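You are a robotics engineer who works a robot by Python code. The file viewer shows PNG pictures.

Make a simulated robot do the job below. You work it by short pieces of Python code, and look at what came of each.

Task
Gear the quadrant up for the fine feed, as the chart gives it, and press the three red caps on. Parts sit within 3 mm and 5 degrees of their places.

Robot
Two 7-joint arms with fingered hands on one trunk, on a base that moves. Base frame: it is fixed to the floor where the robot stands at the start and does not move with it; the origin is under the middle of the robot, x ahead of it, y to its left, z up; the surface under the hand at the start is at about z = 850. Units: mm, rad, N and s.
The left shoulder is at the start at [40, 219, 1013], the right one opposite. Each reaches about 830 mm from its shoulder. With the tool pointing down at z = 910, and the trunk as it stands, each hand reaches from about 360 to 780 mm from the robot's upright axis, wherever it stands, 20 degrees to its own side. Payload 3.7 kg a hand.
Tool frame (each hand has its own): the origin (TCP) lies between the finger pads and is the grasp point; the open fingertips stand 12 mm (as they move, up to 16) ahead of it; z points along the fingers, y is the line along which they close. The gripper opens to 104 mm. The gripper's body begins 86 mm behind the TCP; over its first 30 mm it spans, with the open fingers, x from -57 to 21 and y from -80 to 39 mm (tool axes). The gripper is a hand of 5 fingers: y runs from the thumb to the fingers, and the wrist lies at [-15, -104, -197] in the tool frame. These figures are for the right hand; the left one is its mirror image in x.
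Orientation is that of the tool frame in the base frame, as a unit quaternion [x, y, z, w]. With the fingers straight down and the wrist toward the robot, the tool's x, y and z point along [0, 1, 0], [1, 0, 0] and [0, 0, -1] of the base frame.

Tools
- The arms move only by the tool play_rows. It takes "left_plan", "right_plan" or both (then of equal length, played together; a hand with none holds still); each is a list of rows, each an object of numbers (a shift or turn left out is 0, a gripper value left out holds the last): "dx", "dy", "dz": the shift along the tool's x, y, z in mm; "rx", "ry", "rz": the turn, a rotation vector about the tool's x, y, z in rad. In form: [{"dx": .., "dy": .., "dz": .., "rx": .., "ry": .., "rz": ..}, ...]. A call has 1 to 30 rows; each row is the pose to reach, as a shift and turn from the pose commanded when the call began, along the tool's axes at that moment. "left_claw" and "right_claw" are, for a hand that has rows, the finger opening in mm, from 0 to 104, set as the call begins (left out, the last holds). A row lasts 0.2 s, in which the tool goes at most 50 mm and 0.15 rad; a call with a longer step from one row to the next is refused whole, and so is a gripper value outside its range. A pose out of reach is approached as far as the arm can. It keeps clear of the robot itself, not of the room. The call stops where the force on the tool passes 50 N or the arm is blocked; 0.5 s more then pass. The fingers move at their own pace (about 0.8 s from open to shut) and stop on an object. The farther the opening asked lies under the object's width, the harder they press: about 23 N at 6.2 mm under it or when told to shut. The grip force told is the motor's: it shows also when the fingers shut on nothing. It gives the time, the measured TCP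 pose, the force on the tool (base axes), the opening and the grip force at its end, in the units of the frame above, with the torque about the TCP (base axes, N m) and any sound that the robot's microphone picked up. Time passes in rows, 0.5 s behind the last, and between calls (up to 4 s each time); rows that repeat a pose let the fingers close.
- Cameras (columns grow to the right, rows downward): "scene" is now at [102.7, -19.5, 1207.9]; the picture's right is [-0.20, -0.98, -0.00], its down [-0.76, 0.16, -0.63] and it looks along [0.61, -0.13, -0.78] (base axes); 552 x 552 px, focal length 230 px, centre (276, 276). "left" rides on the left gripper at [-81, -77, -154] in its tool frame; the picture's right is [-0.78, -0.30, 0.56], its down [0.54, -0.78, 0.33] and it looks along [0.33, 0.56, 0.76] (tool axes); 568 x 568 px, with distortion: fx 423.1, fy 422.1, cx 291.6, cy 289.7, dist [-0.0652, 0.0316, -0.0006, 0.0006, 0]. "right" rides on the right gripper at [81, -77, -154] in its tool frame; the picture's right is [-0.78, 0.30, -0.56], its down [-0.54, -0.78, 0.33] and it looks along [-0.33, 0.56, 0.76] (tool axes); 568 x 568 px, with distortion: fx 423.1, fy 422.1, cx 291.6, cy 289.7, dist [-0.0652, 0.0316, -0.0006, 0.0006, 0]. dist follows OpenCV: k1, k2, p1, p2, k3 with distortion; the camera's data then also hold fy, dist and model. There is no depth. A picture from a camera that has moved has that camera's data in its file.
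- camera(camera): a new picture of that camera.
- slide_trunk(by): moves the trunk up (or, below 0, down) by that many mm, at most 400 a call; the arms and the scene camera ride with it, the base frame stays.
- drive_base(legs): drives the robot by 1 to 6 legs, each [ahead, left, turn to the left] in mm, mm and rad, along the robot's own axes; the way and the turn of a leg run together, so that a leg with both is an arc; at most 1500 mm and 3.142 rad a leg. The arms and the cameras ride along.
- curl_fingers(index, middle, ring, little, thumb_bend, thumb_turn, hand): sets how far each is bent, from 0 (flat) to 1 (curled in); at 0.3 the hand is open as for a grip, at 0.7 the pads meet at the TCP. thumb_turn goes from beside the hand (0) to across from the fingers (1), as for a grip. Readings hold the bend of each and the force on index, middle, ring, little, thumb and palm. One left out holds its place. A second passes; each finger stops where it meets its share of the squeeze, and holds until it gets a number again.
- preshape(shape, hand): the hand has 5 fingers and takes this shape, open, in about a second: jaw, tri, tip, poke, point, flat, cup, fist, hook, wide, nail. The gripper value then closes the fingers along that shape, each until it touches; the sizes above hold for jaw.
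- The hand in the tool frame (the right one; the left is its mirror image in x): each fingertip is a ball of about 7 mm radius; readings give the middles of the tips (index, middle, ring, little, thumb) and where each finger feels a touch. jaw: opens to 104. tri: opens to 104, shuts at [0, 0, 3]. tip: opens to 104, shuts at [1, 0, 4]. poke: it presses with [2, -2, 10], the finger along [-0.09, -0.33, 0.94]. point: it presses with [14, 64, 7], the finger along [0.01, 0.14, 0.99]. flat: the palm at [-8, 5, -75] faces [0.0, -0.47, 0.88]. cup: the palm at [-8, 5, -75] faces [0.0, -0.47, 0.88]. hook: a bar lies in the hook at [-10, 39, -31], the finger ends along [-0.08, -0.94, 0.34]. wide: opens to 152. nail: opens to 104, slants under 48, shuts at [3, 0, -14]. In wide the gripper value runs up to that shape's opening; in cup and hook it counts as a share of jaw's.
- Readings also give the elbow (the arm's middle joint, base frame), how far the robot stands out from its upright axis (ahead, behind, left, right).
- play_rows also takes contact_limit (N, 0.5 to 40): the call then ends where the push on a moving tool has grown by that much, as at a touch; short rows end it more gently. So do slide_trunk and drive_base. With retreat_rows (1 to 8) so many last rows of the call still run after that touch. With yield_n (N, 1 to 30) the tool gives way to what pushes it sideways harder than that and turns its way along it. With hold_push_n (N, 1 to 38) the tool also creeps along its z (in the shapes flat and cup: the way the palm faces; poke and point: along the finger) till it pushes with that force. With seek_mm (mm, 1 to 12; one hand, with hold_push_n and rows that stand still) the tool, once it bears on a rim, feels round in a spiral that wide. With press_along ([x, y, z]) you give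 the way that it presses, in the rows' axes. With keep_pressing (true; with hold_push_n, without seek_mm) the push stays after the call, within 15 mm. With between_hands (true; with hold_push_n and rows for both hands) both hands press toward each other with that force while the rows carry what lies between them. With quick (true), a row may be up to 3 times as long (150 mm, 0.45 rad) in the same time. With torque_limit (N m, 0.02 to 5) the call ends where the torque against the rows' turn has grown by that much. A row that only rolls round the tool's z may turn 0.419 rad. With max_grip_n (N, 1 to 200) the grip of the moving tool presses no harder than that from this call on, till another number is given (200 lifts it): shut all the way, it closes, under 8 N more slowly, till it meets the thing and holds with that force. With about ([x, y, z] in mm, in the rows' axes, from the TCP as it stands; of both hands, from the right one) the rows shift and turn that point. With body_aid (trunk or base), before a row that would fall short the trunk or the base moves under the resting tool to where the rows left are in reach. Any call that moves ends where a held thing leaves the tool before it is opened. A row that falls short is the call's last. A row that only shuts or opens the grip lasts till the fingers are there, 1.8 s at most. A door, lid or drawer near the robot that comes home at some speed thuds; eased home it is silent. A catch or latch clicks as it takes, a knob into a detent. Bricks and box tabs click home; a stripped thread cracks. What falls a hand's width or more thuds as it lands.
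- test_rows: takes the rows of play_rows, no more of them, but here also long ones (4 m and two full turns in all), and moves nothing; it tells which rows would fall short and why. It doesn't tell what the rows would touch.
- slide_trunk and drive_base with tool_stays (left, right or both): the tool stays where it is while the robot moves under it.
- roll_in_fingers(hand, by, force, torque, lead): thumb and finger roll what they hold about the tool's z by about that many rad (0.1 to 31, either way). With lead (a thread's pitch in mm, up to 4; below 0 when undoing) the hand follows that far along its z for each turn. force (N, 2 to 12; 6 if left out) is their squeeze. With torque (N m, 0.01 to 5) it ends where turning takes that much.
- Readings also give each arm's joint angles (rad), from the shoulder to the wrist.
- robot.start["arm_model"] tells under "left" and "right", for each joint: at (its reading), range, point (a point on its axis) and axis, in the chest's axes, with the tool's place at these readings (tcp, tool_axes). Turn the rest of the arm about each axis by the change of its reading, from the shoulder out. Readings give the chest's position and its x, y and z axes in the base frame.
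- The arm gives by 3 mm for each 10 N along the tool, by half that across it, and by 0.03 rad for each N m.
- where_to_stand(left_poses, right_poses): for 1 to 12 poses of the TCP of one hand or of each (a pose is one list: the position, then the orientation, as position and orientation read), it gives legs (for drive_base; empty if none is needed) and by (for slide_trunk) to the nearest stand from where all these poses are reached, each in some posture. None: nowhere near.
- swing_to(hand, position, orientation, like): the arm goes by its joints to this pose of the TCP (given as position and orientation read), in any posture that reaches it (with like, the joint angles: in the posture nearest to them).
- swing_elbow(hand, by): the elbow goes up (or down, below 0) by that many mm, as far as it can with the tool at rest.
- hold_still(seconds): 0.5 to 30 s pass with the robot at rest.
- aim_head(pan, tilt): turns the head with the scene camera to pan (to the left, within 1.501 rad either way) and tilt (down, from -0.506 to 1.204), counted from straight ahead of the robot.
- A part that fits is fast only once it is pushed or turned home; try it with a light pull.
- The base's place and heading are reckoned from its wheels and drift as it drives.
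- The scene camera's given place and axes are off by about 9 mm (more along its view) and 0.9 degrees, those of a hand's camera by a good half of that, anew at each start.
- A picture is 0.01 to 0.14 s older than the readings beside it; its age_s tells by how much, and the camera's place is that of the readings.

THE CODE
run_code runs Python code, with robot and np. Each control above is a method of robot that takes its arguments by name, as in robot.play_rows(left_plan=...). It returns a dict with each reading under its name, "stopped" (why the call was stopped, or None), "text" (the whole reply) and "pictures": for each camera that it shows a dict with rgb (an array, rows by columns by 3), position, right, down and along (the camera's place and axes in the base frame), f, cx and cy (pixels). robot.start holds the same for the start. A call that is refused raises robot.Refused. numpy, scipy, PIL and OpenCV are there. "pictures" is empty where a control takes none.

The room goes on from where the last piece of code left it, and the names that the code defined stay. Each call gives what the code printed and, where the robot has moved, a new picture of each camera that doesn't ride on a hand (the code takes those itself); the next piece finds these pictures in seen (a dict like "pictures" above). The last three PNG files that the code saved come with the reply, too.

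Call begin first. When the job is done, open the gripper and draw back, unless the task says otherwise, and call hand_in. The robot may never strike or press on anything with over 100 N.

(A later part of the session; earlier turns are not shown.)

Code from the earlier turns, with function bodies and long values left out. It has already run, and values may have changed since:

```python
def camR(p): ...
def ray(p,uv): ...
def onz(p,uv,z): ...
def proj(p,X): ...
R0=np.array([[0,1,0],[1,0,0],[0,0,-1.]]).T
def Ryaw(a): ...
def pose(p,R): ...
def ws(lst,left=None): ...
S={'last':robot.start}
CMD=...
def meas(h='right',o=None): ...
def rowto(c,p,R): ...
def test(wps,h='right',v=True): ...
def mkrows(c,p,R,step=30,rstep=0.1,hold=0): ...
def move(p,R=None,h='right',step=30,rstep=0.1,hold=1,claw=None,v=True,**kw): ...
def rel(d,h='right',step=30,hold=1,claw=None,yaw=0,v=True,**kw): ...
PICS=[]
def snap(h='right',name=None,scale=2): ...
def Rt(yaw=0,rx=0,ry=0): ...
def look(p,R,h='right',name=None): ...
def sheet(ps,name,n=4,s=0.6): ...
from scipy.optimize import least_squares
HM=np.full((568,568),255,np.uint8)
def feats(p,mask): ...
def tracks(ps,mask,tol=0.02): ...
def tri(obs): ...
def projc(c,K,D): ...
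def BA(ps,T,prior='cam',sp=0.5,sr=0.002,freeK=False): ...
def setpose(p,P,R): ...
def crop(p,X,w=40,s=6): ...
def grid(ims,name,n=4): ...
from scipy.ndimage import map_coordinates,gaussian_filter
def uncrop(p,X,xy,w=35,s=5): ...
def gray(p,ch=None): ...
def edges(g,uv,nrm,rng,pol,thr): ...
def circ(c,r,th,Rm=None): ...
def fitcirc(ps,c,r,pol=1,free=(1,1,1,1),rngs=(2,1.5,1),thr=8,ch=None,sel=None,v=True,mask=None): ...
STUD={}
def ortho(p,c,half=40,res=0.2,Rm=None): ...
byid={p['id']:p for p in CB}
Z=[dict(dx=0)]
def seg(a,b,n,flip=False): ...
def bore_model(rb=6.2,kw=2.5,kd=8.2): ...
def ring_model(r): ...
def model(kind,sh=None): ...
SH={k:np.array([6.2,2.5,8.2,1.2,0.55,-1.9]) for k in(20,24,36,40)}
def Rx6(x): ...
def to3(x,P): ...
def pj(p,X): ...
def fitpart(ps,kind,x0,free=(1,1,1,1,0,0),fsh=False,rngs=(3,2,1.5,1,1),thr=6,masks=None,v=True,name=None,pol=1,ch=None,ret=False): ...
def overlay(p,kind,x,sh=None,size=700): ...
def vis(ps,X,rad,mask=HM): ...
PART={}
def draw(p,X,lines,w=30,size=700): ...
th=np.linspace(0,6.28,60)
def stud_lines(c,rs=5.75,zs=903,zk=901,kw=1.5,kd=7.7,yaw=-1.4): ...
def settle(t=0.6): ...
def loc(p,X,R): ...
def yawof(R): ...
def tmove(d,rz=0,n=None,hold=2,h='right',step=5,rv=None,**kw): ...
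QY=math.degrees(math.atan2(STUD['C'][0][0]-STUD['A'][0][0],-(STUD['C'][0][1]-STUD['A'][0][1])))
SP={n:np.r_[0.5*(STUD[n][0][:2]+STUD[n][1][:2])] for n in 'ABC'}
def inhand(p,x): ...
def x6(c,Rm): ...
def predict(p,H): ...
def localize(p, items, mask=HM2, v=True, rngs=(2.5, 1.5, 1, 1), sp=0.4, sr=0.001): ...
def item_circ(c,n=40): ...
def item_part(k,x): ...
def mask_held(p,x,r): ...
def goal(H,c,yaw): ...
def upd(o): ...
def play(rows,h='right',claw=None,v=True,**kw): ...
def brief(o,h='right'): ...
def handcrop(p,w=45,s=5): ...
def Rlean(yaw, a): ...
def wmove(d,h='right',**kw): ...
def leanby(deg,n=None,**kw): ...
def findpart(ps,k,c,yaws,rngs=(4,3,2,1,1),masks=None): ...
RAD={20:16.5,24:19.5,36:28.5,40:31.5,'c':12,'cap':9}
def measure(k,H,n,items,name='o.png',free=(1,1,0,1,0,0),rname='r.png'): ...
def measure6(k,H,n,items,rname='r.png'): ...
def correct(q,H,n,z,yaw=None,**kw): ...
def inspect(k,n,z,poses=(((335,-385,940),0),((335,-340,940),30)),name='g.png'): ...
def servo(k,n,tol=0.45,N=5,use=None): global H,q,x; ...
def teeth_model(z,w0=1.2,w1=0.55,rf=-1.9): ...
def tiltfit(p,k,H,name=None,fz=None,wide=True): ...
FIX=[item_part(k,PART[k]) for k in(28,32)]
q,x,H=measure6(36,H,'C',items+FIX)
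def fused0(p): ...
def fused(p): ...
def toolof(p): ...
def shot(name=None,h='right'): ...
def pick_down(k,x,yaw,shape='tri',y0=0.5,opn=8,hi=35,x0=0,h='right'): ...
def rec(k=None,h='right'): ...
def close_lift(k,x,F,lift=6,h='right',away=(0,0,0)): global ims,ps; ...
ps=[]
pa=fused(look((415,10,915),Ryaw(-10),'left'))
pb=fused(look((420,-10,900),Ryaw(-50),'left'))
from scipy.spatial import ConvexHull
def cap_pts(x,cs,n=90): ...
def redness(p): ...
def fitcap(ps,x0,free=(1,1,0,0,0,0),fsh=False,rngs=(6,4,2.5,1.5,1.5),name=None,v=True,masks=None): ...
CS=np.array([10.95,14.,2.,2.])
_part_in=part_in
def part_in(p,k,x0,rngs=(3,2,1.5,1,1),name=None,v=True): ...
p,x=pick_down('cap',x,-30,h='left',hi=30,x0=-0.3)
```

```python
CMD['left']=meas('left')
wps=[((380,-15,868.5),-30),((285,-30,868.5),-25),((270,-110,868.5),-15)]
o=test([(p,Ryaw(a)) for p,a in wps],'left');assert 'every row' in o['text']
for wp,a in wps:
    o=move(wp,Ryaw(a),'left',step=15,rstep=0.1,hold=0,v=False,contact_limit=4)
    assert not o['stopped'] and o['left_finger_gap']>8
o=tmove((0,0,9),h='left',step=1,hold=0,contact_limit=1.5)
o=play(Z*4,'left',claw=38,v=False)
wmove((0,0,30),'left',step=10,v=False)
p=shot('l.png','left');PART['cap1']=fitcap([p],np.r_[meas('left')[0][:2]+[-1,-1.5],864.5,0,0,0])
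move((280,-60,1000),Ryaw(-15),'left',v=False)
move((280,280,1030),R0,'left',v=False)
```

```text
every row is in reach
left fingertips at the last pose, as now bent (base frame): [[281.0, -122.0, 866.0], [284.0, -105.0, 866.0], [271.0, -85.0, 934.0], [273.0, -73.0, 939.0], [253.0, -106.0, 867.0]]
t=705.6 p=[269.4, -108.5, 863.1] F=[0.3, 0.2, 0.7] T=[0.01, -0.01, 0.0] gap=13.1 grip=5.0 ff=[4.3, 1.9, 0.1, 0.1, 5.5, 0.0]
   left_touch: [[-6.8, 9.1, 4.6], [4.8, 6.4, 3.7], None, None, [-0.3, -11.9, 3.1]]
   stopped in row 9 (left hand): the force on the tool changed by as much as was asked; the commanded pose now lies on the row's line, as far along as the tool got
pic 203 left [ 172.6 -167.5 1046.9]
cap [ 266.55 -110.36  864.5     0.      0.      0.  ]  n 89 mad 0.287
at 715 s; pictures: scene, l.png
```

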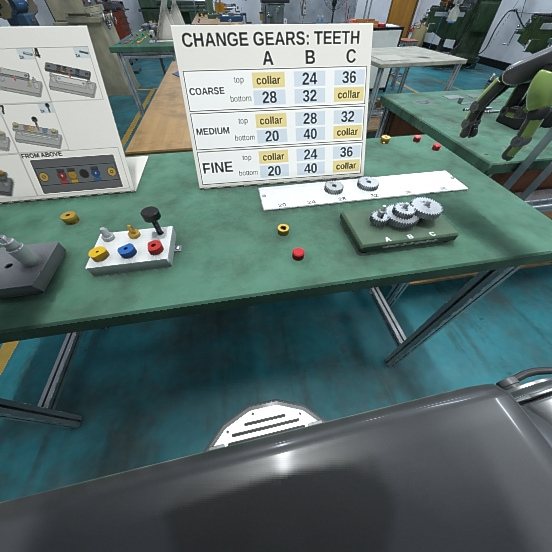

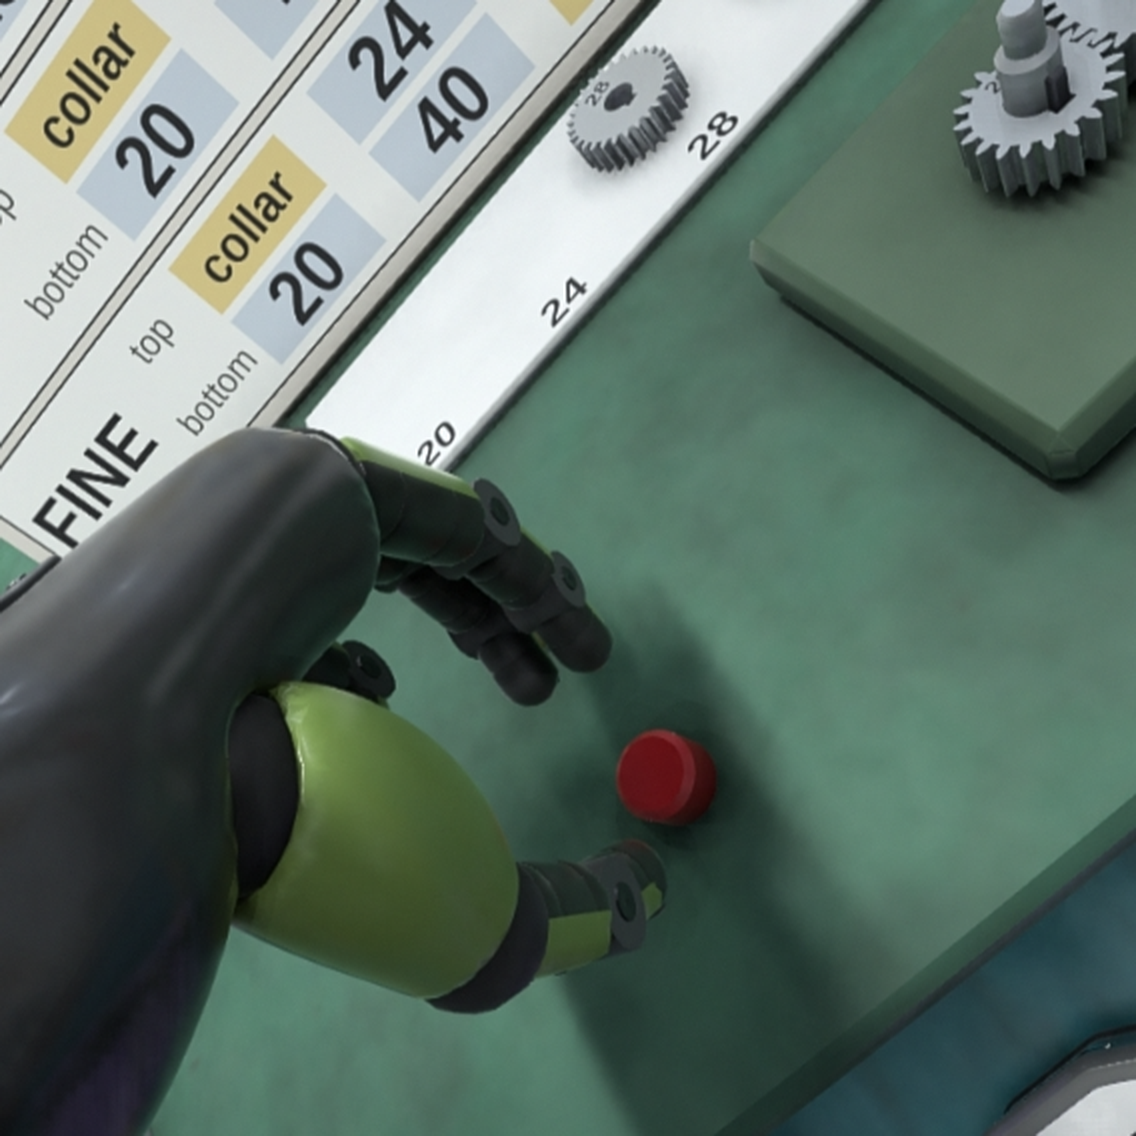

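```python
move((340,-250,990),Ryaw(10),v=False,claw=40)
pa=fused(look((360,-135,915),Ryaw(20)))
x=findpart([pa],'c',np.r_[339.3,-100,862.7],range(-10,41,10));x[3]=(x[3]+180)%360-180
x=fitpart([pa],'c',x,free=(1,1,0,1,0,0),rngs=(1.5,1,1),name='o.png')
p,x=pick_down('c',x,max(x[3]+3,8),hi=30)
H=close_lift('c',x,5,6)
```

```text
pic 204 right [ 258.7  -83.8 1071.3]
c (array([340.58, -99.06, 862.7 ,   9.44,   0.  ,   0.  ]), np.float64(83.21250973648363))
c [340.58 -99.06 862.7    9.46   0.     0.  ]  n 110 mad 0.195
pic 205 right [ 247.8  -36.  1033.4]
c [340.79 -99.23 862.7    8.82   0.     0.  ] score 61
in tool [ 0.08 -0.47 16.45]
pic 206 right [ 247.7  -37.4 1021.1]
in tool [0.49 0.68 3.6 ]
t=727.1 p=[340.3, -99.7, 863.0] F=[1.0, 0.0, 0.5] T=[0.0, 0.03, -0.01] gap=32.9 grip=0.0 ff=[0.0, 0.0, 0.1, 0.0, 0.0, 0.0]
   stopped in row 8 (right hand): the force on the tool changed by as much as was asked; the commanded pose now lies on the row's line, as far along as the tool got
pic 207 right [ 246.7  -36.4 1017.7]
c [340.25 -99.3  862.7    8.8    0.     0.  ] score 49
in tool [ 0.16  0.85 -0.05]
t=730.5 p=[339.2, -100.1, 861.5] F=[-0.2, 0.24, 2.18] T=[0.0, -0.03, 0.01] gap=16.0 grip=3.9 ff=[1.7, 4.2, 0.0, 0.1, 4.8, 0.0]
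   right_touch: [[5.7, 10.7, 3.7], [-7.6, 10.2, 7.2], None, None, [0.2, -12.1, 5.1]]
pic 208 right [ 246.8  -36.7 1017.6]
    731.1 16.0 [1.7, 4.2, 0.0, 0.0, 4.7, 0.1] [[6.1, 9.6, 4.2], [-7.3, 9.5, 6.7], None, None, [1.6, -11.8, 4.4]] [-0.22, -0.24, 1.61]
c [339.92 -98.98 862.7    7.95   0.     0.  ] score 57
closed [ 0.92  0.39 -0.03] [-4.68  0.03 -0.05]
pic 209 right [ 247.4  -37.1 1021.7]
    733.2 15.6 [1.9, 2.5, 0.0, 0.0, 4.5, 0.0] [[6.4, 9.5, 2.9], [-5.4, 9.3, 3.7], None, None, [2.8, -11.1, 2.9]] [0.06, -0.12, -0.37]
pic 210 right [ 247.4  -37.1 1021.7]
    735.8 15.9 [2.4, 2.7, 0.0, 0.1, 4.8, 0.0] [[5.5, 9.4, 3.9], [-6.6, 9.2, 3.4], None, None, [1.0, -12.7, 3.2]] [0.04, -0.04, 0.09]
lifted [ 1.09  0.25 -0.03] [-6.07  0.03 -0.05]
lifted [ 0.54  0.1  -0.03] [-5.21  0.03 -0.05]
at 736 s; pictures: scene, o.png, g.png
```

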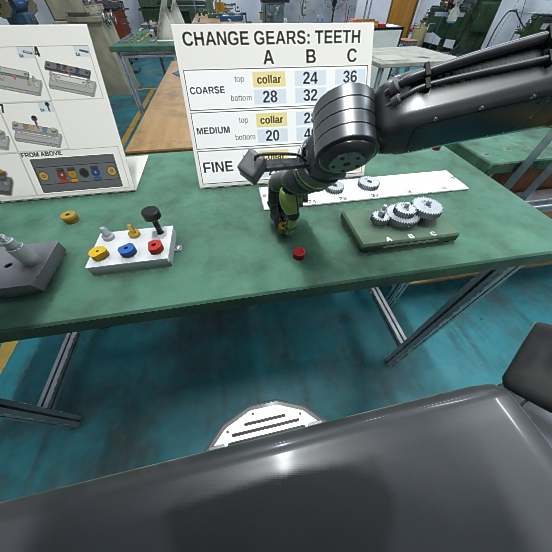

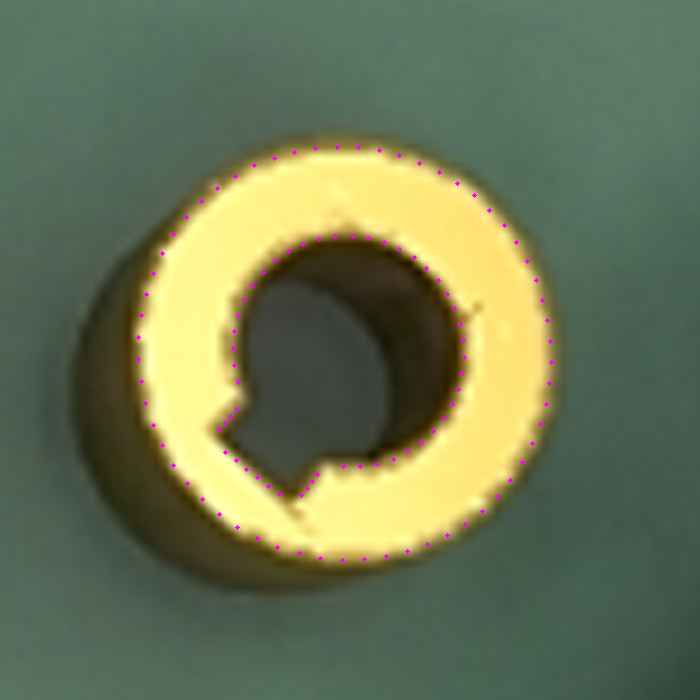

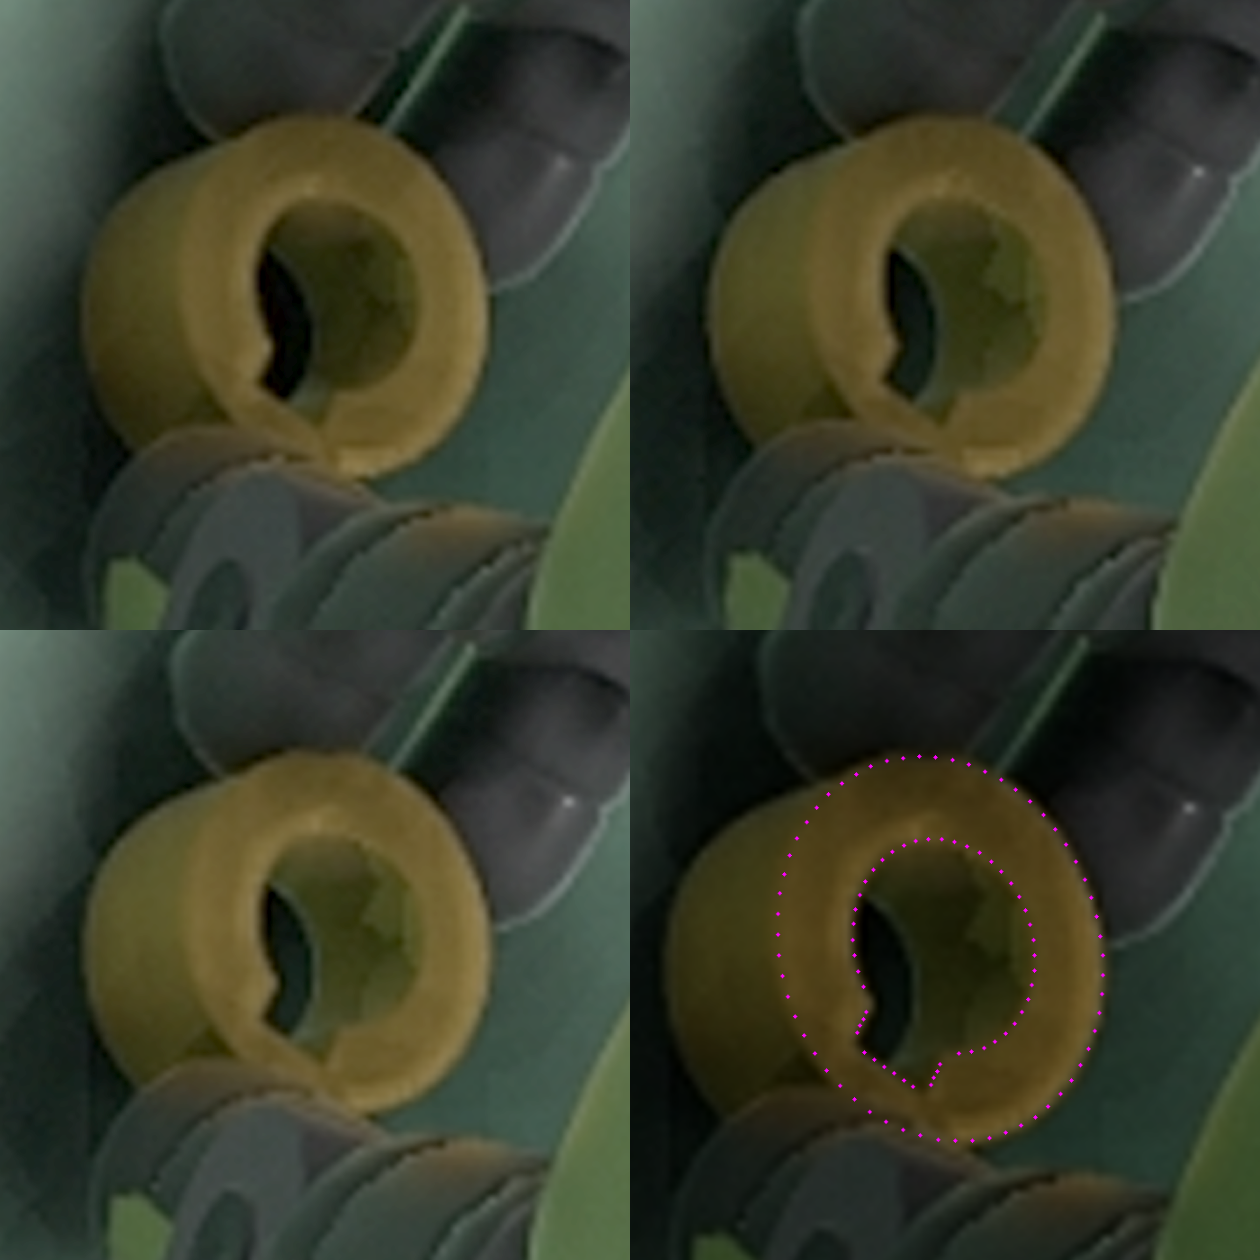

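```python
t,R=goal(H,(315,-185,870),QY);move(t,R,step=12,v=False,hold=0)
t,R=goal(H,(310,-200,933),QY);move(t,R,step=14,hold=0,v=False)
t,R=goal(H,np.r_[SP['A'],932],QY);move(t,R,step=14,hold=1,v=False)
items=[item_circ(STUD[n][0]) for n in 'BC']+[item_part(20,PART['A20']),item_part(40,PART['B40'])]
def measure4(k,H,n,items,rname='r.png'):
    p=shot(rname);xp=predict(p,H)
    q=localize(p,items,mask_held(p,xp,RAD[k]))
    x,HH=part_in(q,k,predict(q,H),name='o.png',v=False)
    print('top',x[:2]-SP[n],'z',x[2].round(2),'yaw',(x[3]-QY).round(2),'tilt',x[4:],'in hand',HH[0],S['last']['right_finger forces'],S['last'].get('right_mean force'));return q,x,HH
def servo4(k,n,tol=0.5,N=5):
    global q,x,H
    for i in range(N):
        e=SP[n]-x[:2]
        if np.linalg.norm(e)<tol: break
        wmove((e[0]*0.6,e[1]*0.6,0),v=False);q,x,H=measure4(k,H,n,items+FIX)
q,x,H=measure4('c',H,'A',items+FIX)
assert S['last']['right_finger_gap']>10
servo4('c','A',0.9)
o=wmove((0,0,920-x[2]),step=2.5,hold=1,contact_limit=2)
q,x,H=measure4('c',H,'A',items+FIX)
```

```text
pic 211 right [ 217.6 -201.4 1085.2]
loc [ 0.5  -0.94  0.19  0.06 -0.14 -0.17] n [76, 57, 145] mad 0.1
top [-1.86 -0.01] z 930.93 yaw -0.74 tilt [-0.08  0.03] in hand [ 0.61  0.13 -0.03] [2.3, 2.7, 0.1, 0.0, 4.6, 0.1] [-0.25, -0.02, -0.08]
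pic 212 right [ 219.1 -202.5 1086. ]
loc [ 0.15 -0.41  0.06  0.07 -0.24 -0.06] n [73, 58, 147] mad 0.101
top [-0.76 -0.26] z 931.26 yaw 0.68 tilt [-0.05  0.06] in hand [ 0.61  0.18 -0.03] [2.3, 2.7, 0.1, 0.0, 4.7, 0.0] [-0.07, 0.09, 0.22]
t=744.2 p=[301.6, -278.5, 918.5] F=[-0.5, 0.5, -0.1] T=[0.01, -0.05, -0.01] gap=15.9 grip=4.1 ff=[2.3, 2.7, 0.0, 0.0, 4.6, 0.0]
   right_touch: [[6.1, 10.1, 4.6], [-6.2, 9.3, 3.6], None, None, [0.6, -12.3, 2.4]]
pic 213 right [ 218.9 -202.  1074.1]
loc [-0.28 -0.89  0.35 -0.07 -0.19 -0.25] n [48, 47, 146] mad 0.1
top [-1.33 -0.46] z 919.71 yaw 0.21 tilt [-0.06  0.05] in hand [ 0.54  0.15 -0.03] [2.3, 2.6, 0.0, 0.1, 4.6, 0.0] [-0.1, 0.43, -0.55]
at 745 s; pictures: scene, r.png, o.png
```

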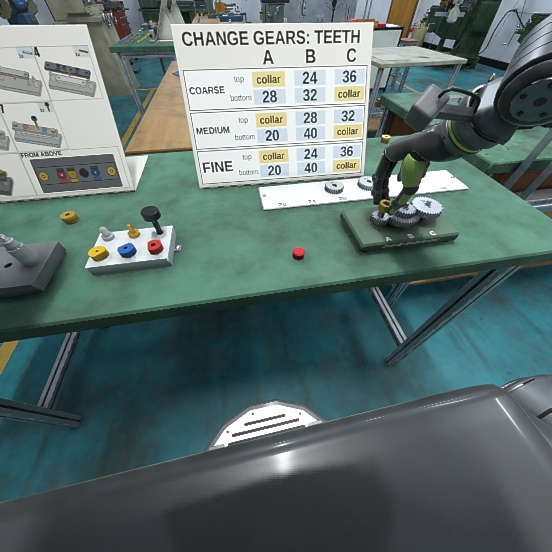

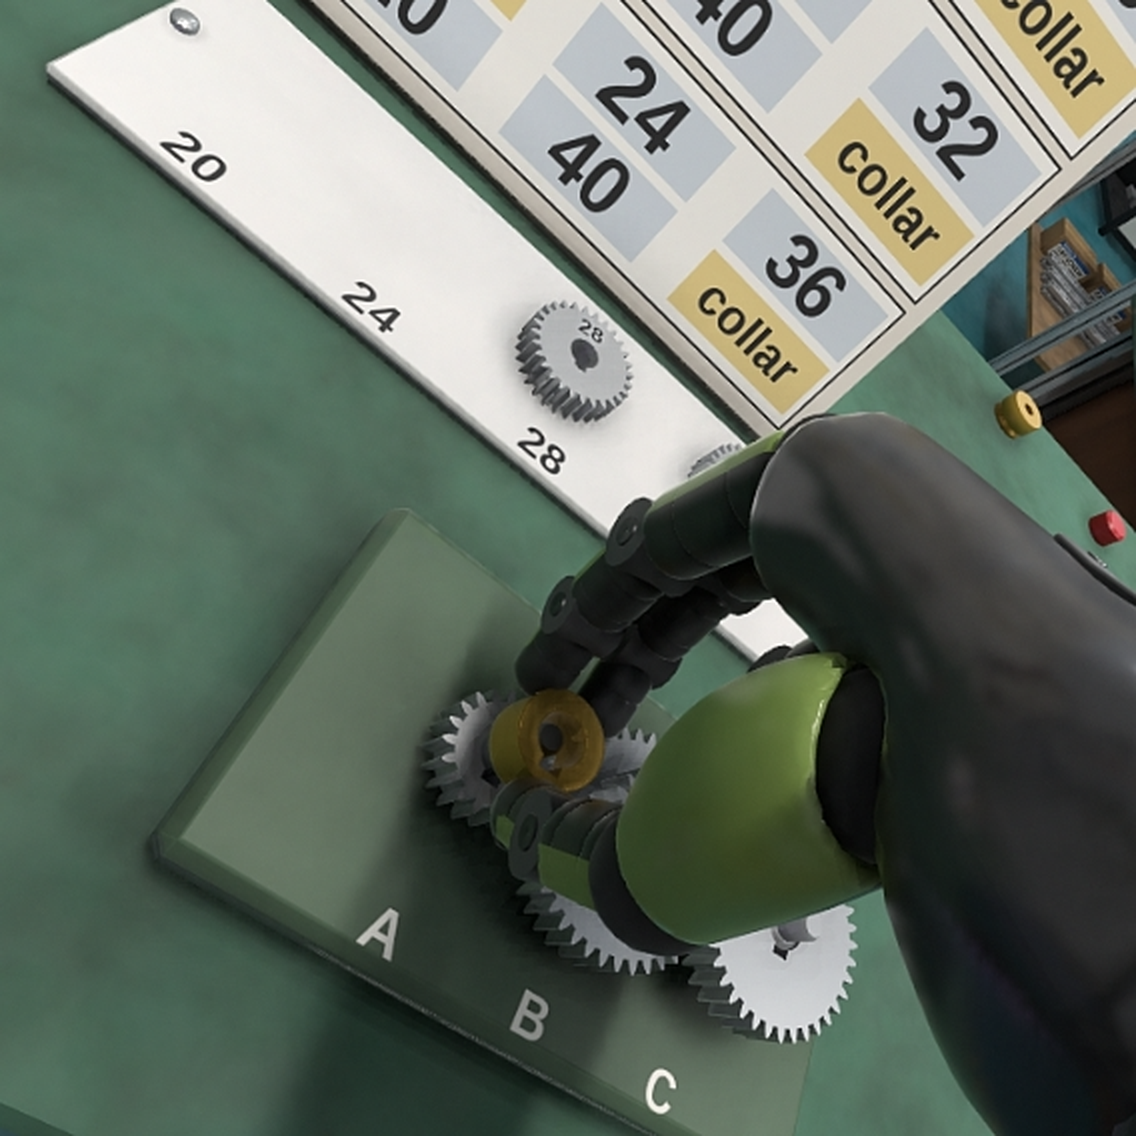

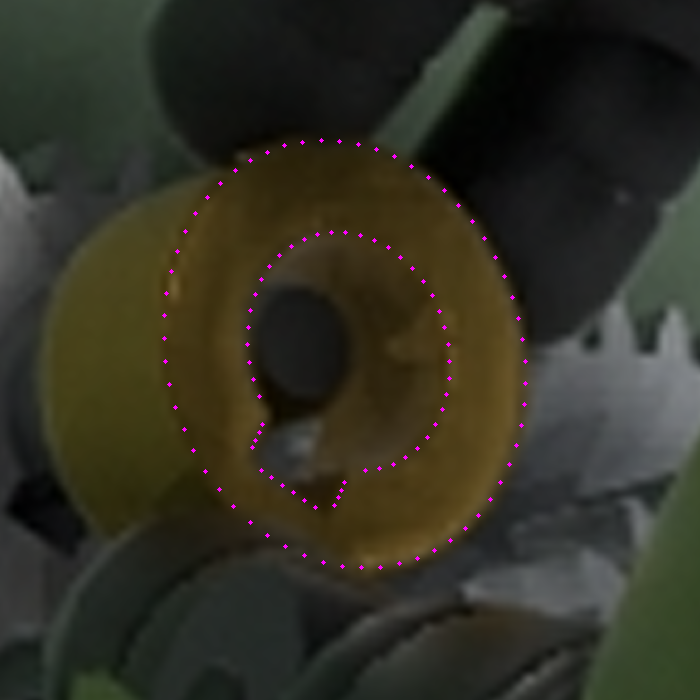

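```python
servo4('c','A',0.5)
o=wmove((0,0,903.2-x[2]),step=0.8,hold=1,contact_limit=2.5)
q,x,H=measure4('c',H,'A',items+FIX)
```

```text
pic 214 right [ 220.5 -202.5 1072.9]
loc [-0.85 -0.45  1.12  0.03 -0.13 -0.06] n [58, 51, 144] mad 0.101
top [-0.18 -0.83] z 919.76 yaw -0.15 tilt [-0.07  0.02] in hand [ 0.54  0.13 -0.03] [2.2, 2.7, 0.0, 0.0, 4.6, 0.0] [-0.16, -0.16, -0.34]
pic 215 right [ 219.4 -202.  1073.3]
loc [ 0.43  0.02  0.64  0.1  -0.33 -0.17] n [58, 53, 146] mad 0.101
top [0.1  0.05] z 919.92 yaw 0.62 tilt [-0.08 -0.02] in hand [ 0.56  0.15 -0.03] [2.3, 2.7, 0.0, 0.0, 4.6, 0.1] [0.04, 0.15, -0.24]
t=752.5 p=[303.7, -279.0, 904.8] F=[0.5, -0.4, 0.0] T=[0.0, -0.03, -0.02] gap=15.5 grip=4.9 ff=[3.2, 4.4, 0.1, 0.0, 5.5, 0.0]
   right_touch: [[6.0, 10.7, 3.5], [-5.4, 9.8, 4.9], None, None, [1.4, -11.9, 3.2]]
   stopped in row 22 (right hand): the force on the tool changed by as much as was asked; the commanded pose now lies on the row's line, as far along as the tool got
pic 216 right [ 220.3 -203.  1058.4]
loc [-0.53  0.01  0.15 -0.12 -0.3  -0.22] n [19, 40, 143] mad 0.098
top [ 0.18 -0.12] z 904.6 yaw 0.48 tilt [-0.07  0.05] in hand [ 0.81  0.21 -0.03] [3.0, 4.4, 0.0, 0.0, 5.4, 0.0] [0.17, -0.77, 0.09]
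at 753 s; pictures: scene, r.png, o.png
```

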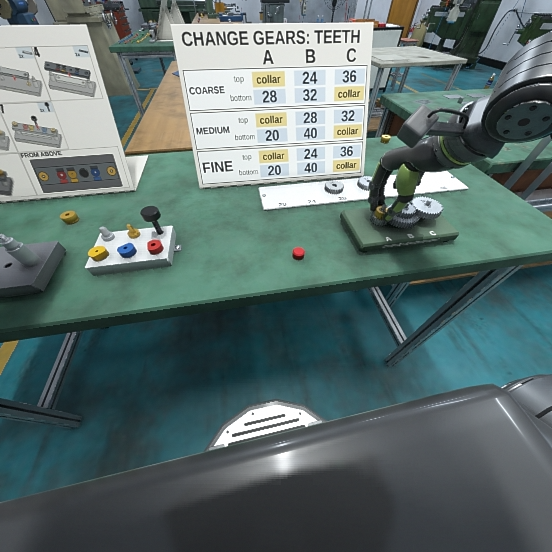

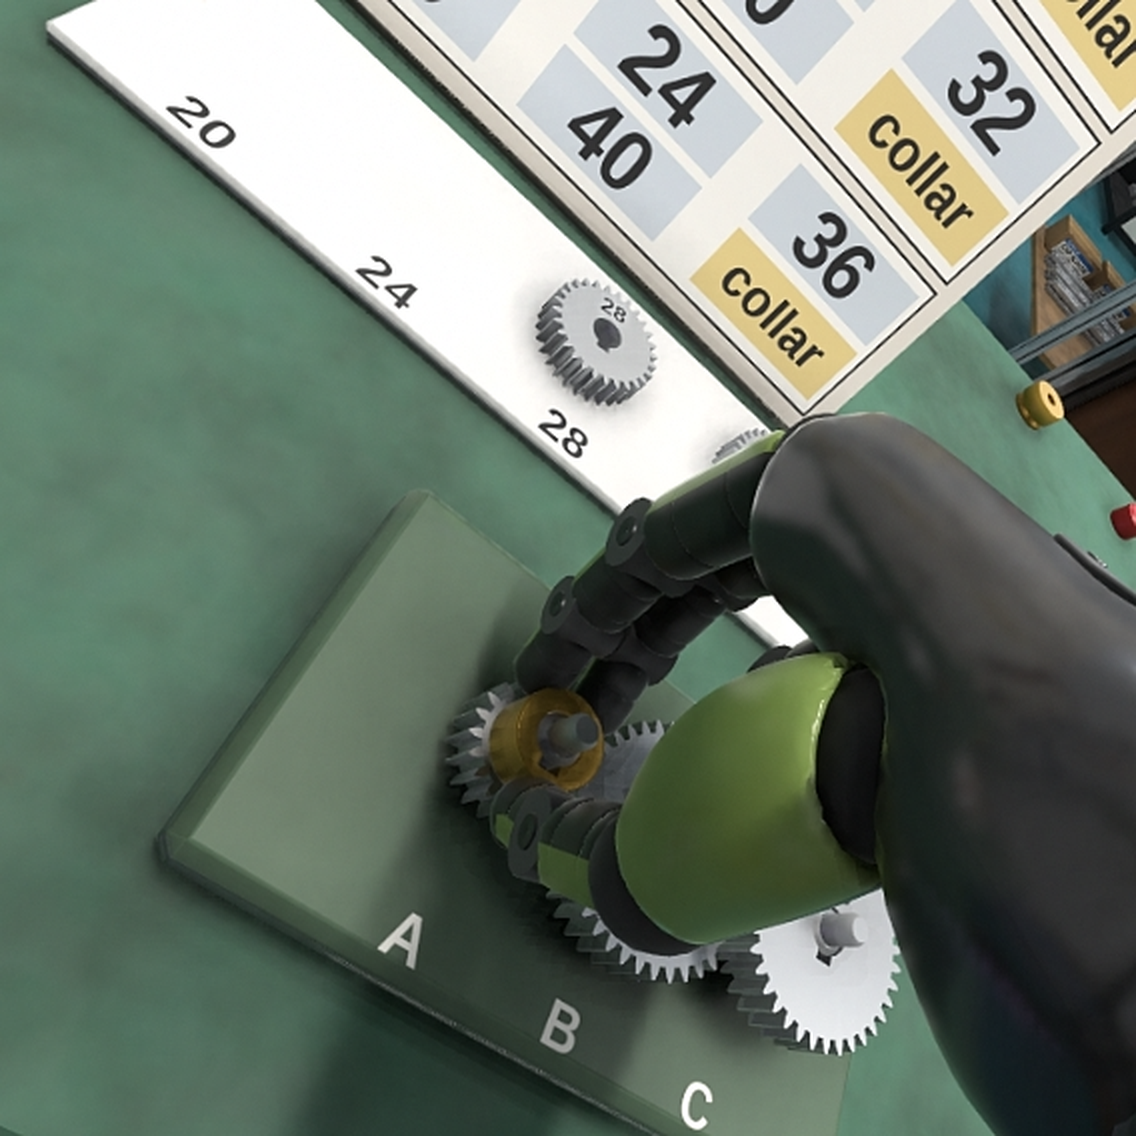

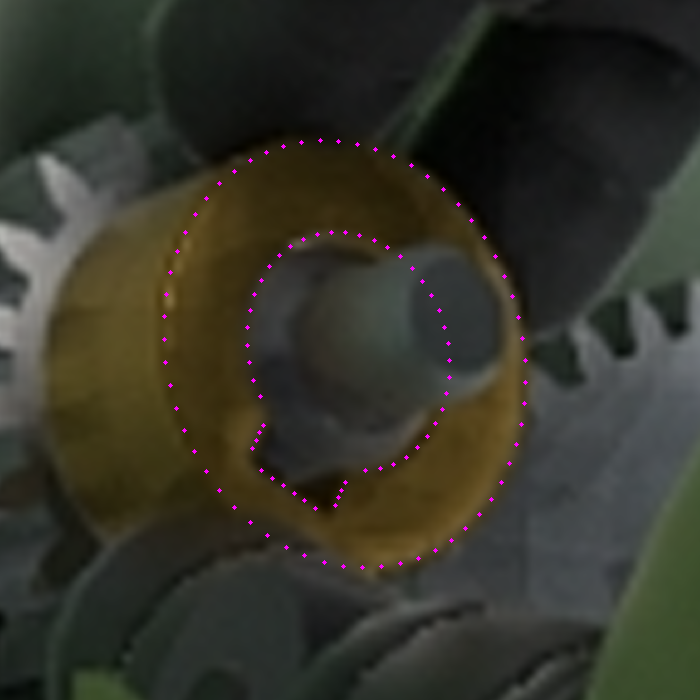

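```python
tmove((0,0,-0.5),v=False)
o=play(Z*4,claw=38,v=False)
wmove((0,0,42),step=10,v=False)
items=[item_circ(STUD[n][0]) for n in 'ABC']
pp=[localize(fused(look(p,Ryaw(a))),items+FIX,HM) for p,a in (((335,-350,945),5),((345,-310,945),30),((330,-395,965),0))]
x=fitpart(pp[:2],'c',np.r_[SP['A'],905,QY,0,0]);print(x[:2]-SP['A'],x[3]-QY);PART['cA']=x
for nm,k in(('A20',20),('B40',40),('B24',24),('C36',36)):
    PART[nm]=fitpart(pp,k,PART[nm],free=(1,1,1,1,1,1),masks=HM,rngs=(1.5,1,1),v=False);print(nm,PART[nm][:2]-SP[nm[0]],PART[nm][2].round(2),(PART[nm][3]-QY).round(2),PART[nm][4:])
grid([ortho(pp[0],x[:3],17.5,0.05),ortho(pp[2],np.r_[SP['B']-[0,5],905],70,0.2)],'g.png',2)
```

```text
pic 217 right [ 251.1 -275.1 1097.5]
loc [-0.31 -0.01  0.44 -0.06 -0.28 -0.3 ] n [40, 40, 149, 127] mad 0.099
pic 218 right [ 237.7 -276.7 1099.9]
loc [-0.07 -0.22  0.   -0.09 -0.08 -0.11] n [40, 40, 26, 99, 53] mad 0.1
pic 219 right [ 252.3 -313.2 1119.4]
loc [ 0.23 -0.55  0.48  0.03 -0.03  0.1 ] n [40, 40, 150, 164] mad 0.1
c [ 302.34 -278.48  904.89   -0.46    0.      0.  ]  n 168 mad 0.251
[-0.18 -0.16] 0.9399963134805709
A20 [-0.29  0.09] 893.21 0.28 [ 0.07 -0.82]
B40 [0.25 0.06] 892.6 -0.22 [ 0.11 -0.16]
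B24 [-0.18 -0.1 ] 904.43 0.2 [-0.05 -0.48]
C36 [ 0.1 -0.2] 904.98 -0.15 [-0.22  0.08]
at 764 s; pictures: scene, g.png
```

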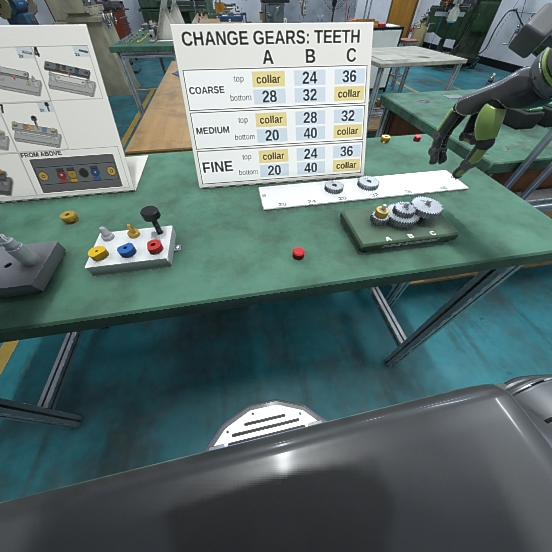

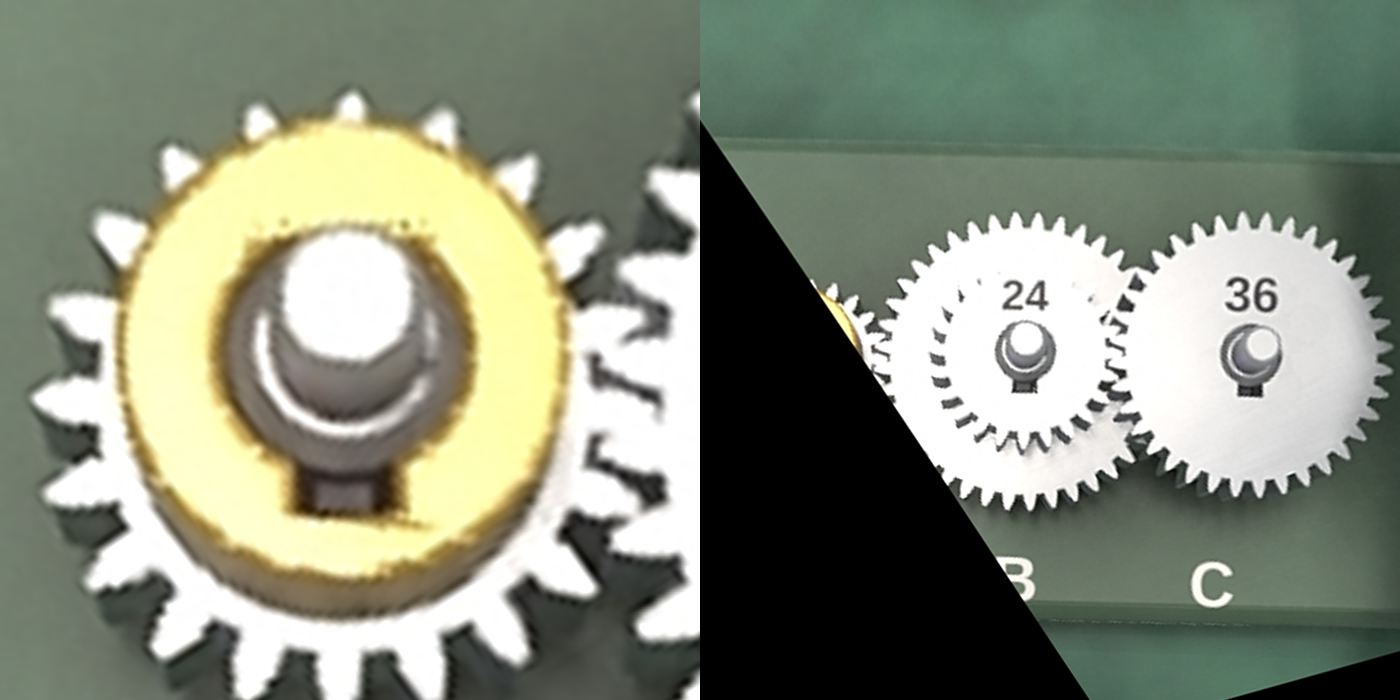

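```python
move((290,-200,960),Ryaw(15),v=False,claw=36)
x=PART['cap1'].copy()
p,x=pick_down('cap',x,15,hi=35,x0=0.2)
H=close_lift('cap',x,5,6)
x=fitcap([ps[-1]],predict(ps[-1],H),name='o.png')
x=fitcap([ps[-1]],x,free=(1,1,1,0,1,1),rngs=(1.5,1.5));print(inhand(ps[-1],x)[0])
```

```text
pic 220 right [ 169.9  -51.1 1037.2]
cap [ 267.86 -110.85  864.5     0.      0.      0.  ]  n 101 mad 0.429
in tool [-0.95  1.89 18.96]
pic 221 right [ 172.5  -52.7 1021.2]
in tool [ 0.43 -0.2   2.2 ]
t=774.9 p=[269.1, -111.2, 862.0] F=[-0.2, -0.1, 0.3] T=[-0.02, 0.0, 0.0] gap=29.2 grip=0.0 ff=[0.1, 0.0, 0.0, 0.1, 0.9, 0.0]
   right_touch: [None, None, None, None, [4.1, -25.6, 12.1]]
   stopped in row 8 (right hand): the force on the tool changed by as much as was asked; the commanded pose now lies on the row's line, as far along as the tool got
pic 222 right [ 174.   -50.8 1016.7]
cap [ 268.81 -110.37  864.5     0.      0.      0.  ]  n 97 mad 0.302
in tool [ 0.24 -0.62 -2.24]
t=778.7 p=[268.6, -111.5, 861.7] F=[-0.03, 0.25, 2.19] T=[0.01, -0.01, 0.0] gap=15.2 grip=4.9 ff=[2.8, 2.7, 0.0, 0.0, 5.7, 0.0]
   right_touch: [[6.3, 10.3, 4.2], [-4.8, 9.8, 4.0], None, None, [1.4, -11.3, 3.1]]
pic 223 right [ 173.9  -51.2 1016.6]
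    779.3 15.2 [2.8, 2.7, 0.1, 0.0, 5.8, 0.1] [[7.0, 10.5, 5.1], [-5.1, 9.4, 4.4], None, None, [0.6, -11.1, 4.1]] [0.23, 0.68, 2.1]
cap [ 270.39 -109.29  864.5     0.      0.      0.  ]  n 84 mad 0.398
closed [ 1.07  1.51 -2.41] [-15.18  -0.01  -0.1 ]
pic 224 right [ 173.2  -53.4 1021.9]
    781.0 15.2 [2.5, 2.8, 0.1, 0.1, 4.9, 0.0] [[5.9, 9.4, 3.4], [-4.9, 10.1, 3.5], None, None, [0.4, -9.9, 2.7]] [0.19, -0.04, -0.09]
pic 225 right [ 173.2  -53.4 1021.9]
    783.6 12.6 [2.3, 3.0, 0.0, 0.0, 4.8, 0.1] [[5.9, 9.9, 4.2], [-4.8, 10.1, 4.1], None, None, [0.6, -9.9, 4.0]] [0.03, 0.02, 0.16]
lifted [ 1.21  1.16 -2.41] [-15.18  -0.01  -0.1 ]
lifted [ 1.48  0.69 -2.41] [-15.18  -0.01  -0.1 ]
cap [ 269.27 -110.59  869.95   -0.     -0.12   -0.02]  n 74 mad 0.279
cap [ 269.05 -110.35  868.26   -0.     -3.86   -7.68]  n 67 mad 0.155
[ 1.77  0.55 -0.72]
at 784 s; pictures: scene, g.png, o.png
```

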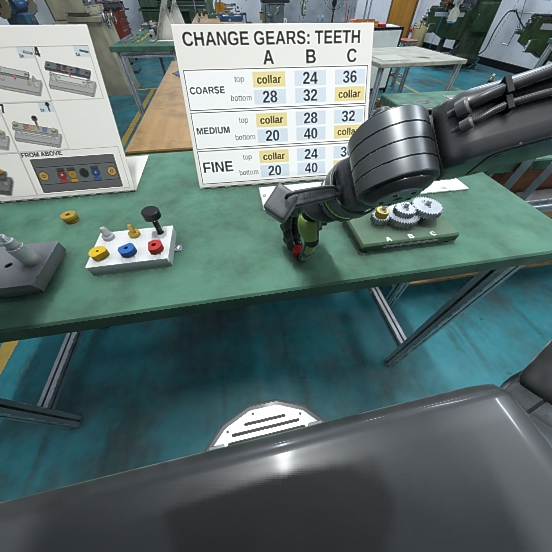

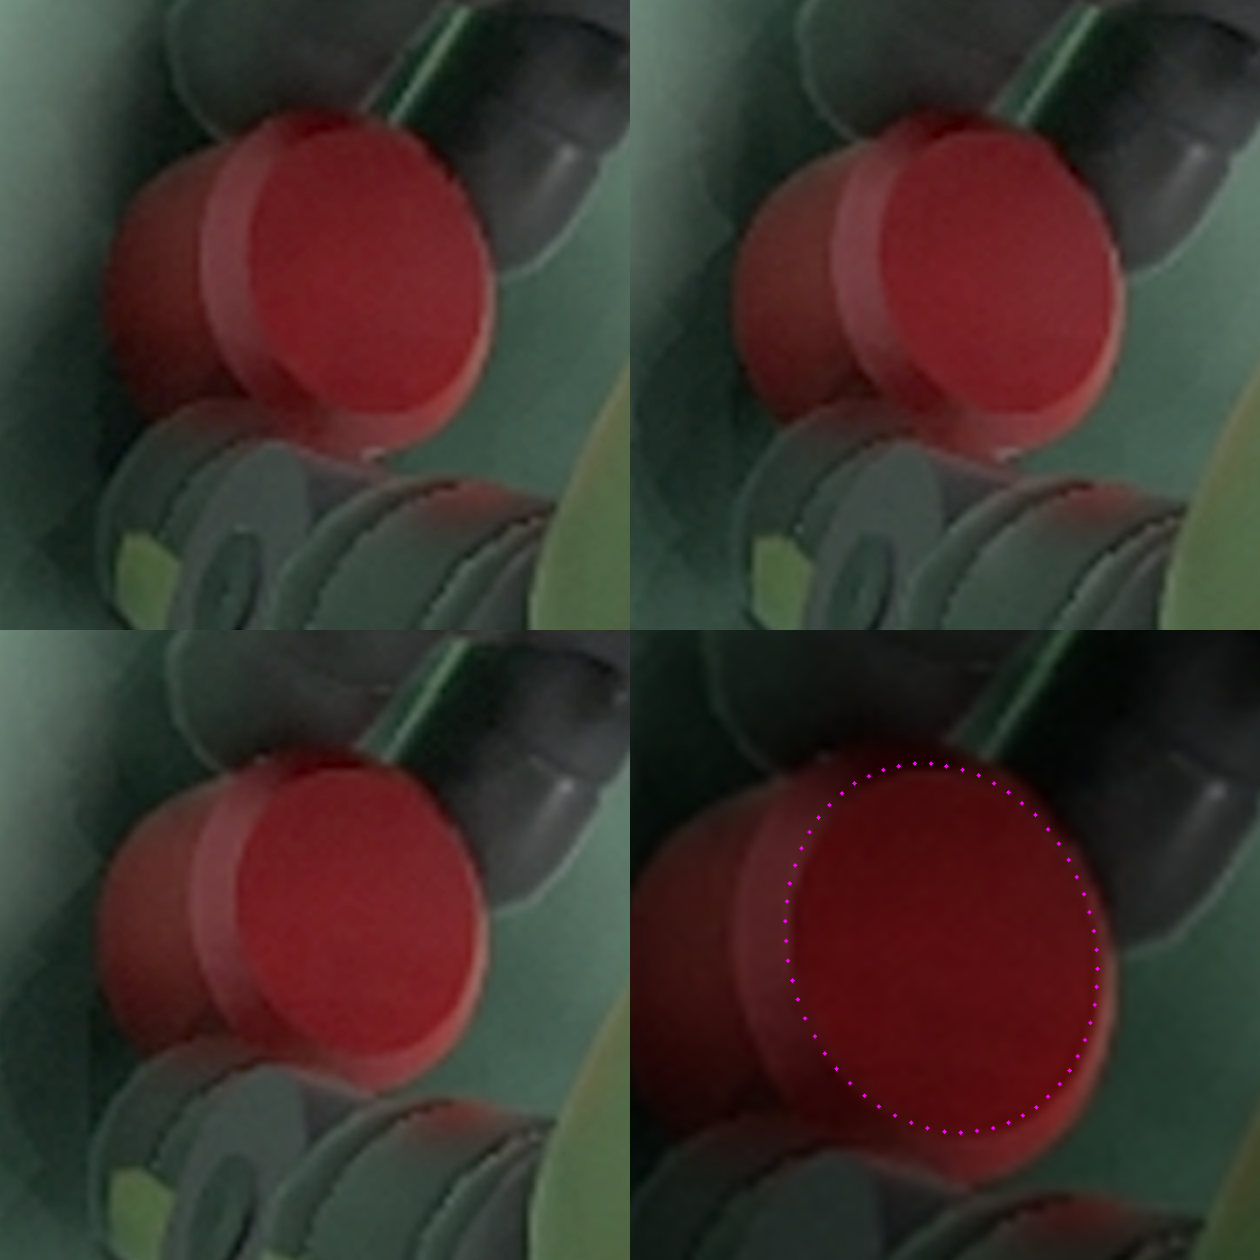

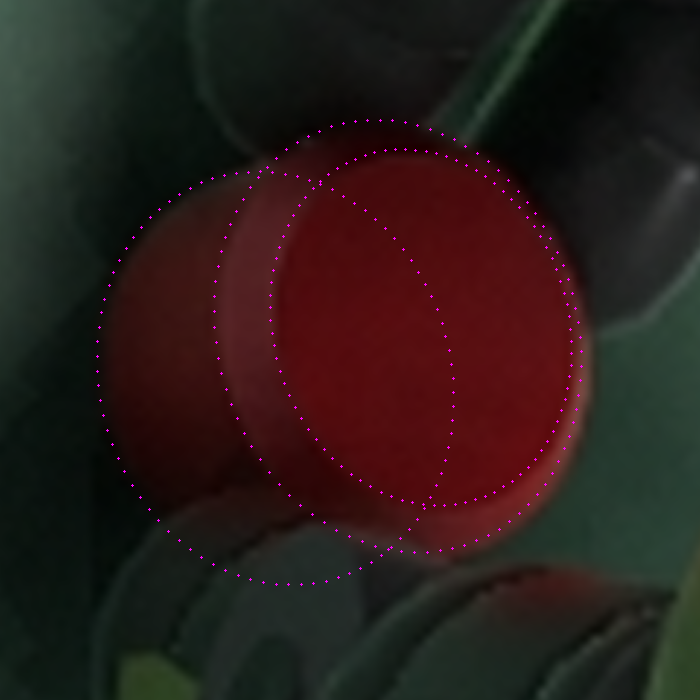

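```python
def edges3(gs,uv,nrm,rng,thr):
    s=np.arange(-rng,rng+0.01,0.1);P=uv[:,None,:]+s[None,:,None]*nrm[:,None,:]
    d=np.sqrt(sum(np.gradient(map_coordinates(g,[P[...,1],P[...,0]],order=3,mode='nearest'),0.1,axis=1)**2 for g in gs))
    k=np.argmax(d,1);mx=d[np.arange(len(k)),k]
    return uv+s[k][:,None]*nrm,(k>0)&(k<len(s)-1)&(mx>thr),mx
def fitcap2(ps,x0,free=(1,1,0,0,0,0),fsh=False,rngs=(2,1.5,1.2,1,1),name=None,v=True,inhand_=False):
    x=np.array(x0,float);fr=np.array(free,bool);nf=fr.sum();cs=CS2.copy()
    gs=[[gaussian_filter(p['rgb'][...,c].astype(float),0.6) for c in range(3)] for p in ps]
    n_=72;t=np.linspace(0,2*np.pi,n_,endpoint=False);nr=np.c_[np.cos(t),np.sin(t),0*t]
    def pts(x,cs):
        R,h,cz,cr=cs;return np.vstack([nr*r+[0,0,z] for r,z in((R,-h),(R,-cz),(R-cr,0))])@Rx6(x).T+x[:3]
    for rng in rngs:
        O=[];X=pts(x,cs);N=np.tile(nr,(3,1))@Rx6(x).T;Tg=np.cross(Rx6(x)[:,2],N)
        for p,g in zip(ps,gs):
            vd=p['position']-x[:3];vd/=np.linalg.norm(vd);hz=np.linalg.norm(vd[:2]);f_=N@vd
            use=np.r_[f_[:n_]>0.15*hz,f_[n_:2*n_]>-0.45*hz,f_[2*n_:]>-0.7*hz]
            if inhand_:
                ny=(N@toolof(p)[1])[:,1];use[:n_]&=ny[:n_]>-0.55;use[n_:2*n_]&=(ny[n_:2*n_]<0.6)&((ny[n_:2*n_]>-0.8)|(f_[n_:2*n_]<0.3))
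            uv=pj(p,X);tg=pj(p,X+0.1*Tg)-uv;n=np.c_[tg[:,1],-tg[:,0]];n/=np.linalg.norm(n,axis=1)[:,None]
            e,ok,mx=edges3(g,uv,n,rng,3);ok&=use;O.append((p,ok,e[ok],n[ok]))
        def f(y):
            z=x.copy();z[fr]=y[:nf];X=pts(z,y[nf:] if fsh else cs)
            return np.concatenate([np.sum((pj(p,X[ok])-e)*n,1) for p,ok,e,n in O])
        s=least_squares(f,np.r_[x[fr],cs] if fsh else x[fr],loss='cauchy',f_scale=0.3);x[fr]=s.x[:nf]
        if fsh:cs=s.x[nf:]
    if v:print('cap2',x,cs if fsh else '','n',len(s.fun),'mad',np.median(np.abs(s.fun)).round(3))
    if name:
        o=[draw(p,x[:3]-[0,0,7],[pts(x,cs)[ok]],40) for p,ok,e,n in O[:4]]
        grid([np.clip(255*(a/255.)**0.6,0,255).astype(np.uint8) for a in o],name,min(2,len(o)))
    return (x,cs) if fsh else x
CS2=np.array([11.,14,2,2])
xx,cs=fitcap2([byid[i] for i in(7,8,15,16)],np.r_[445.53,-8.33,865.85,0,0,0],free=(1,1,1,0,0,0),fsh=True)
pf=[fused(PICS[i]) for i in(220,221,222)]
for p in pf:
    xx=fitcap2([p],fitcap([p],np.r_[268.8,-110.4,864.5,0,0,0],v=False));fitcap2([p],xx,free=(1,1,0,0,1,1));xx,cs=fitcap2([p],xx,fsh=True)
for p in ps:
    x=fitcap([p],predict(p,H),v=False);x=fitcap2([p],x,inhand_=True,name='o.png');print(inhand(p,x)[0]);x=fitcap2([p],x,free=(1,1,0,0,1,1),inhand_=True)
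```

```text
cap2 [445.45  -8.4  865.68   0.     0.     0.  ] [10.87 14.03  2.16  1.89] n 448 mad 0.1
cap2 [ 268.06 -110.79  864.5     0.      0.      0.  ]  n 131 mad 0.101
cap2 [ 268.06 -110.79  864.5     0.     -0.26    0.05]  n 130 mad 0.102
cap2 [ 268.12 -110.83  864.5     0.      0.      0.  ] [11.05 14.02  2.07  2.01] n 129 mad 0.094
cap2 [ 267.77 -111.97  864.5     0.      0.      0.  ]  n 118 mad 0.106
cap2 [ 267.77 -111.98  864.5     0.      0.3     0.11]  n 118 mad 0.102
cap2 [ 267.85 -112.    864.5     0.      0.      0.  ] [11.09 14.07  2.02  2.07] n 118 mad 0.1
cap2 [ 268.76 -110.68  864.5     0.      0.      0.  ]  n 123 mad 0.101
cap2 [ 268.76 -110.68  864.5     0.      0.04    0.02]  n 123 mad 0.103
cap2 [ 268.78 -110.69  864.5     0.      0.      0.  ] [11.08 13.85  1.95  2.08] n 124 mad 0.103
cap2 [ 270.48 -109.62  864.5    -0.      0.      0.  ]  n 91 mad 0.105
[ 0.73  1.51 -2.41]
cap2 [ 270.43 -109.6   864.5    -0.      0.18    0.97]  n 91 mad 0.102
cap2 [ 270.37 -111.2   869.96   -0.     -0.12   -0.02]  n 91 mad 0.198
[ 0.6   1.6  -2.41]
cap2 [ 270.26 -111.15  869.96   -0.     -0.07    2.25]  n 92 mad 0.101
cap2 [ 269.27 -111.    869.95   -0.     -0.12   -0.02]  n 95 mad 0.101
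[ 1.09  0.59 -2.41]
cap2 [ 269.3  -111.    869.95   -0.     -0.21   -0.75]  n 95 mad 0.101
at 784 s; pictures: o.png
```

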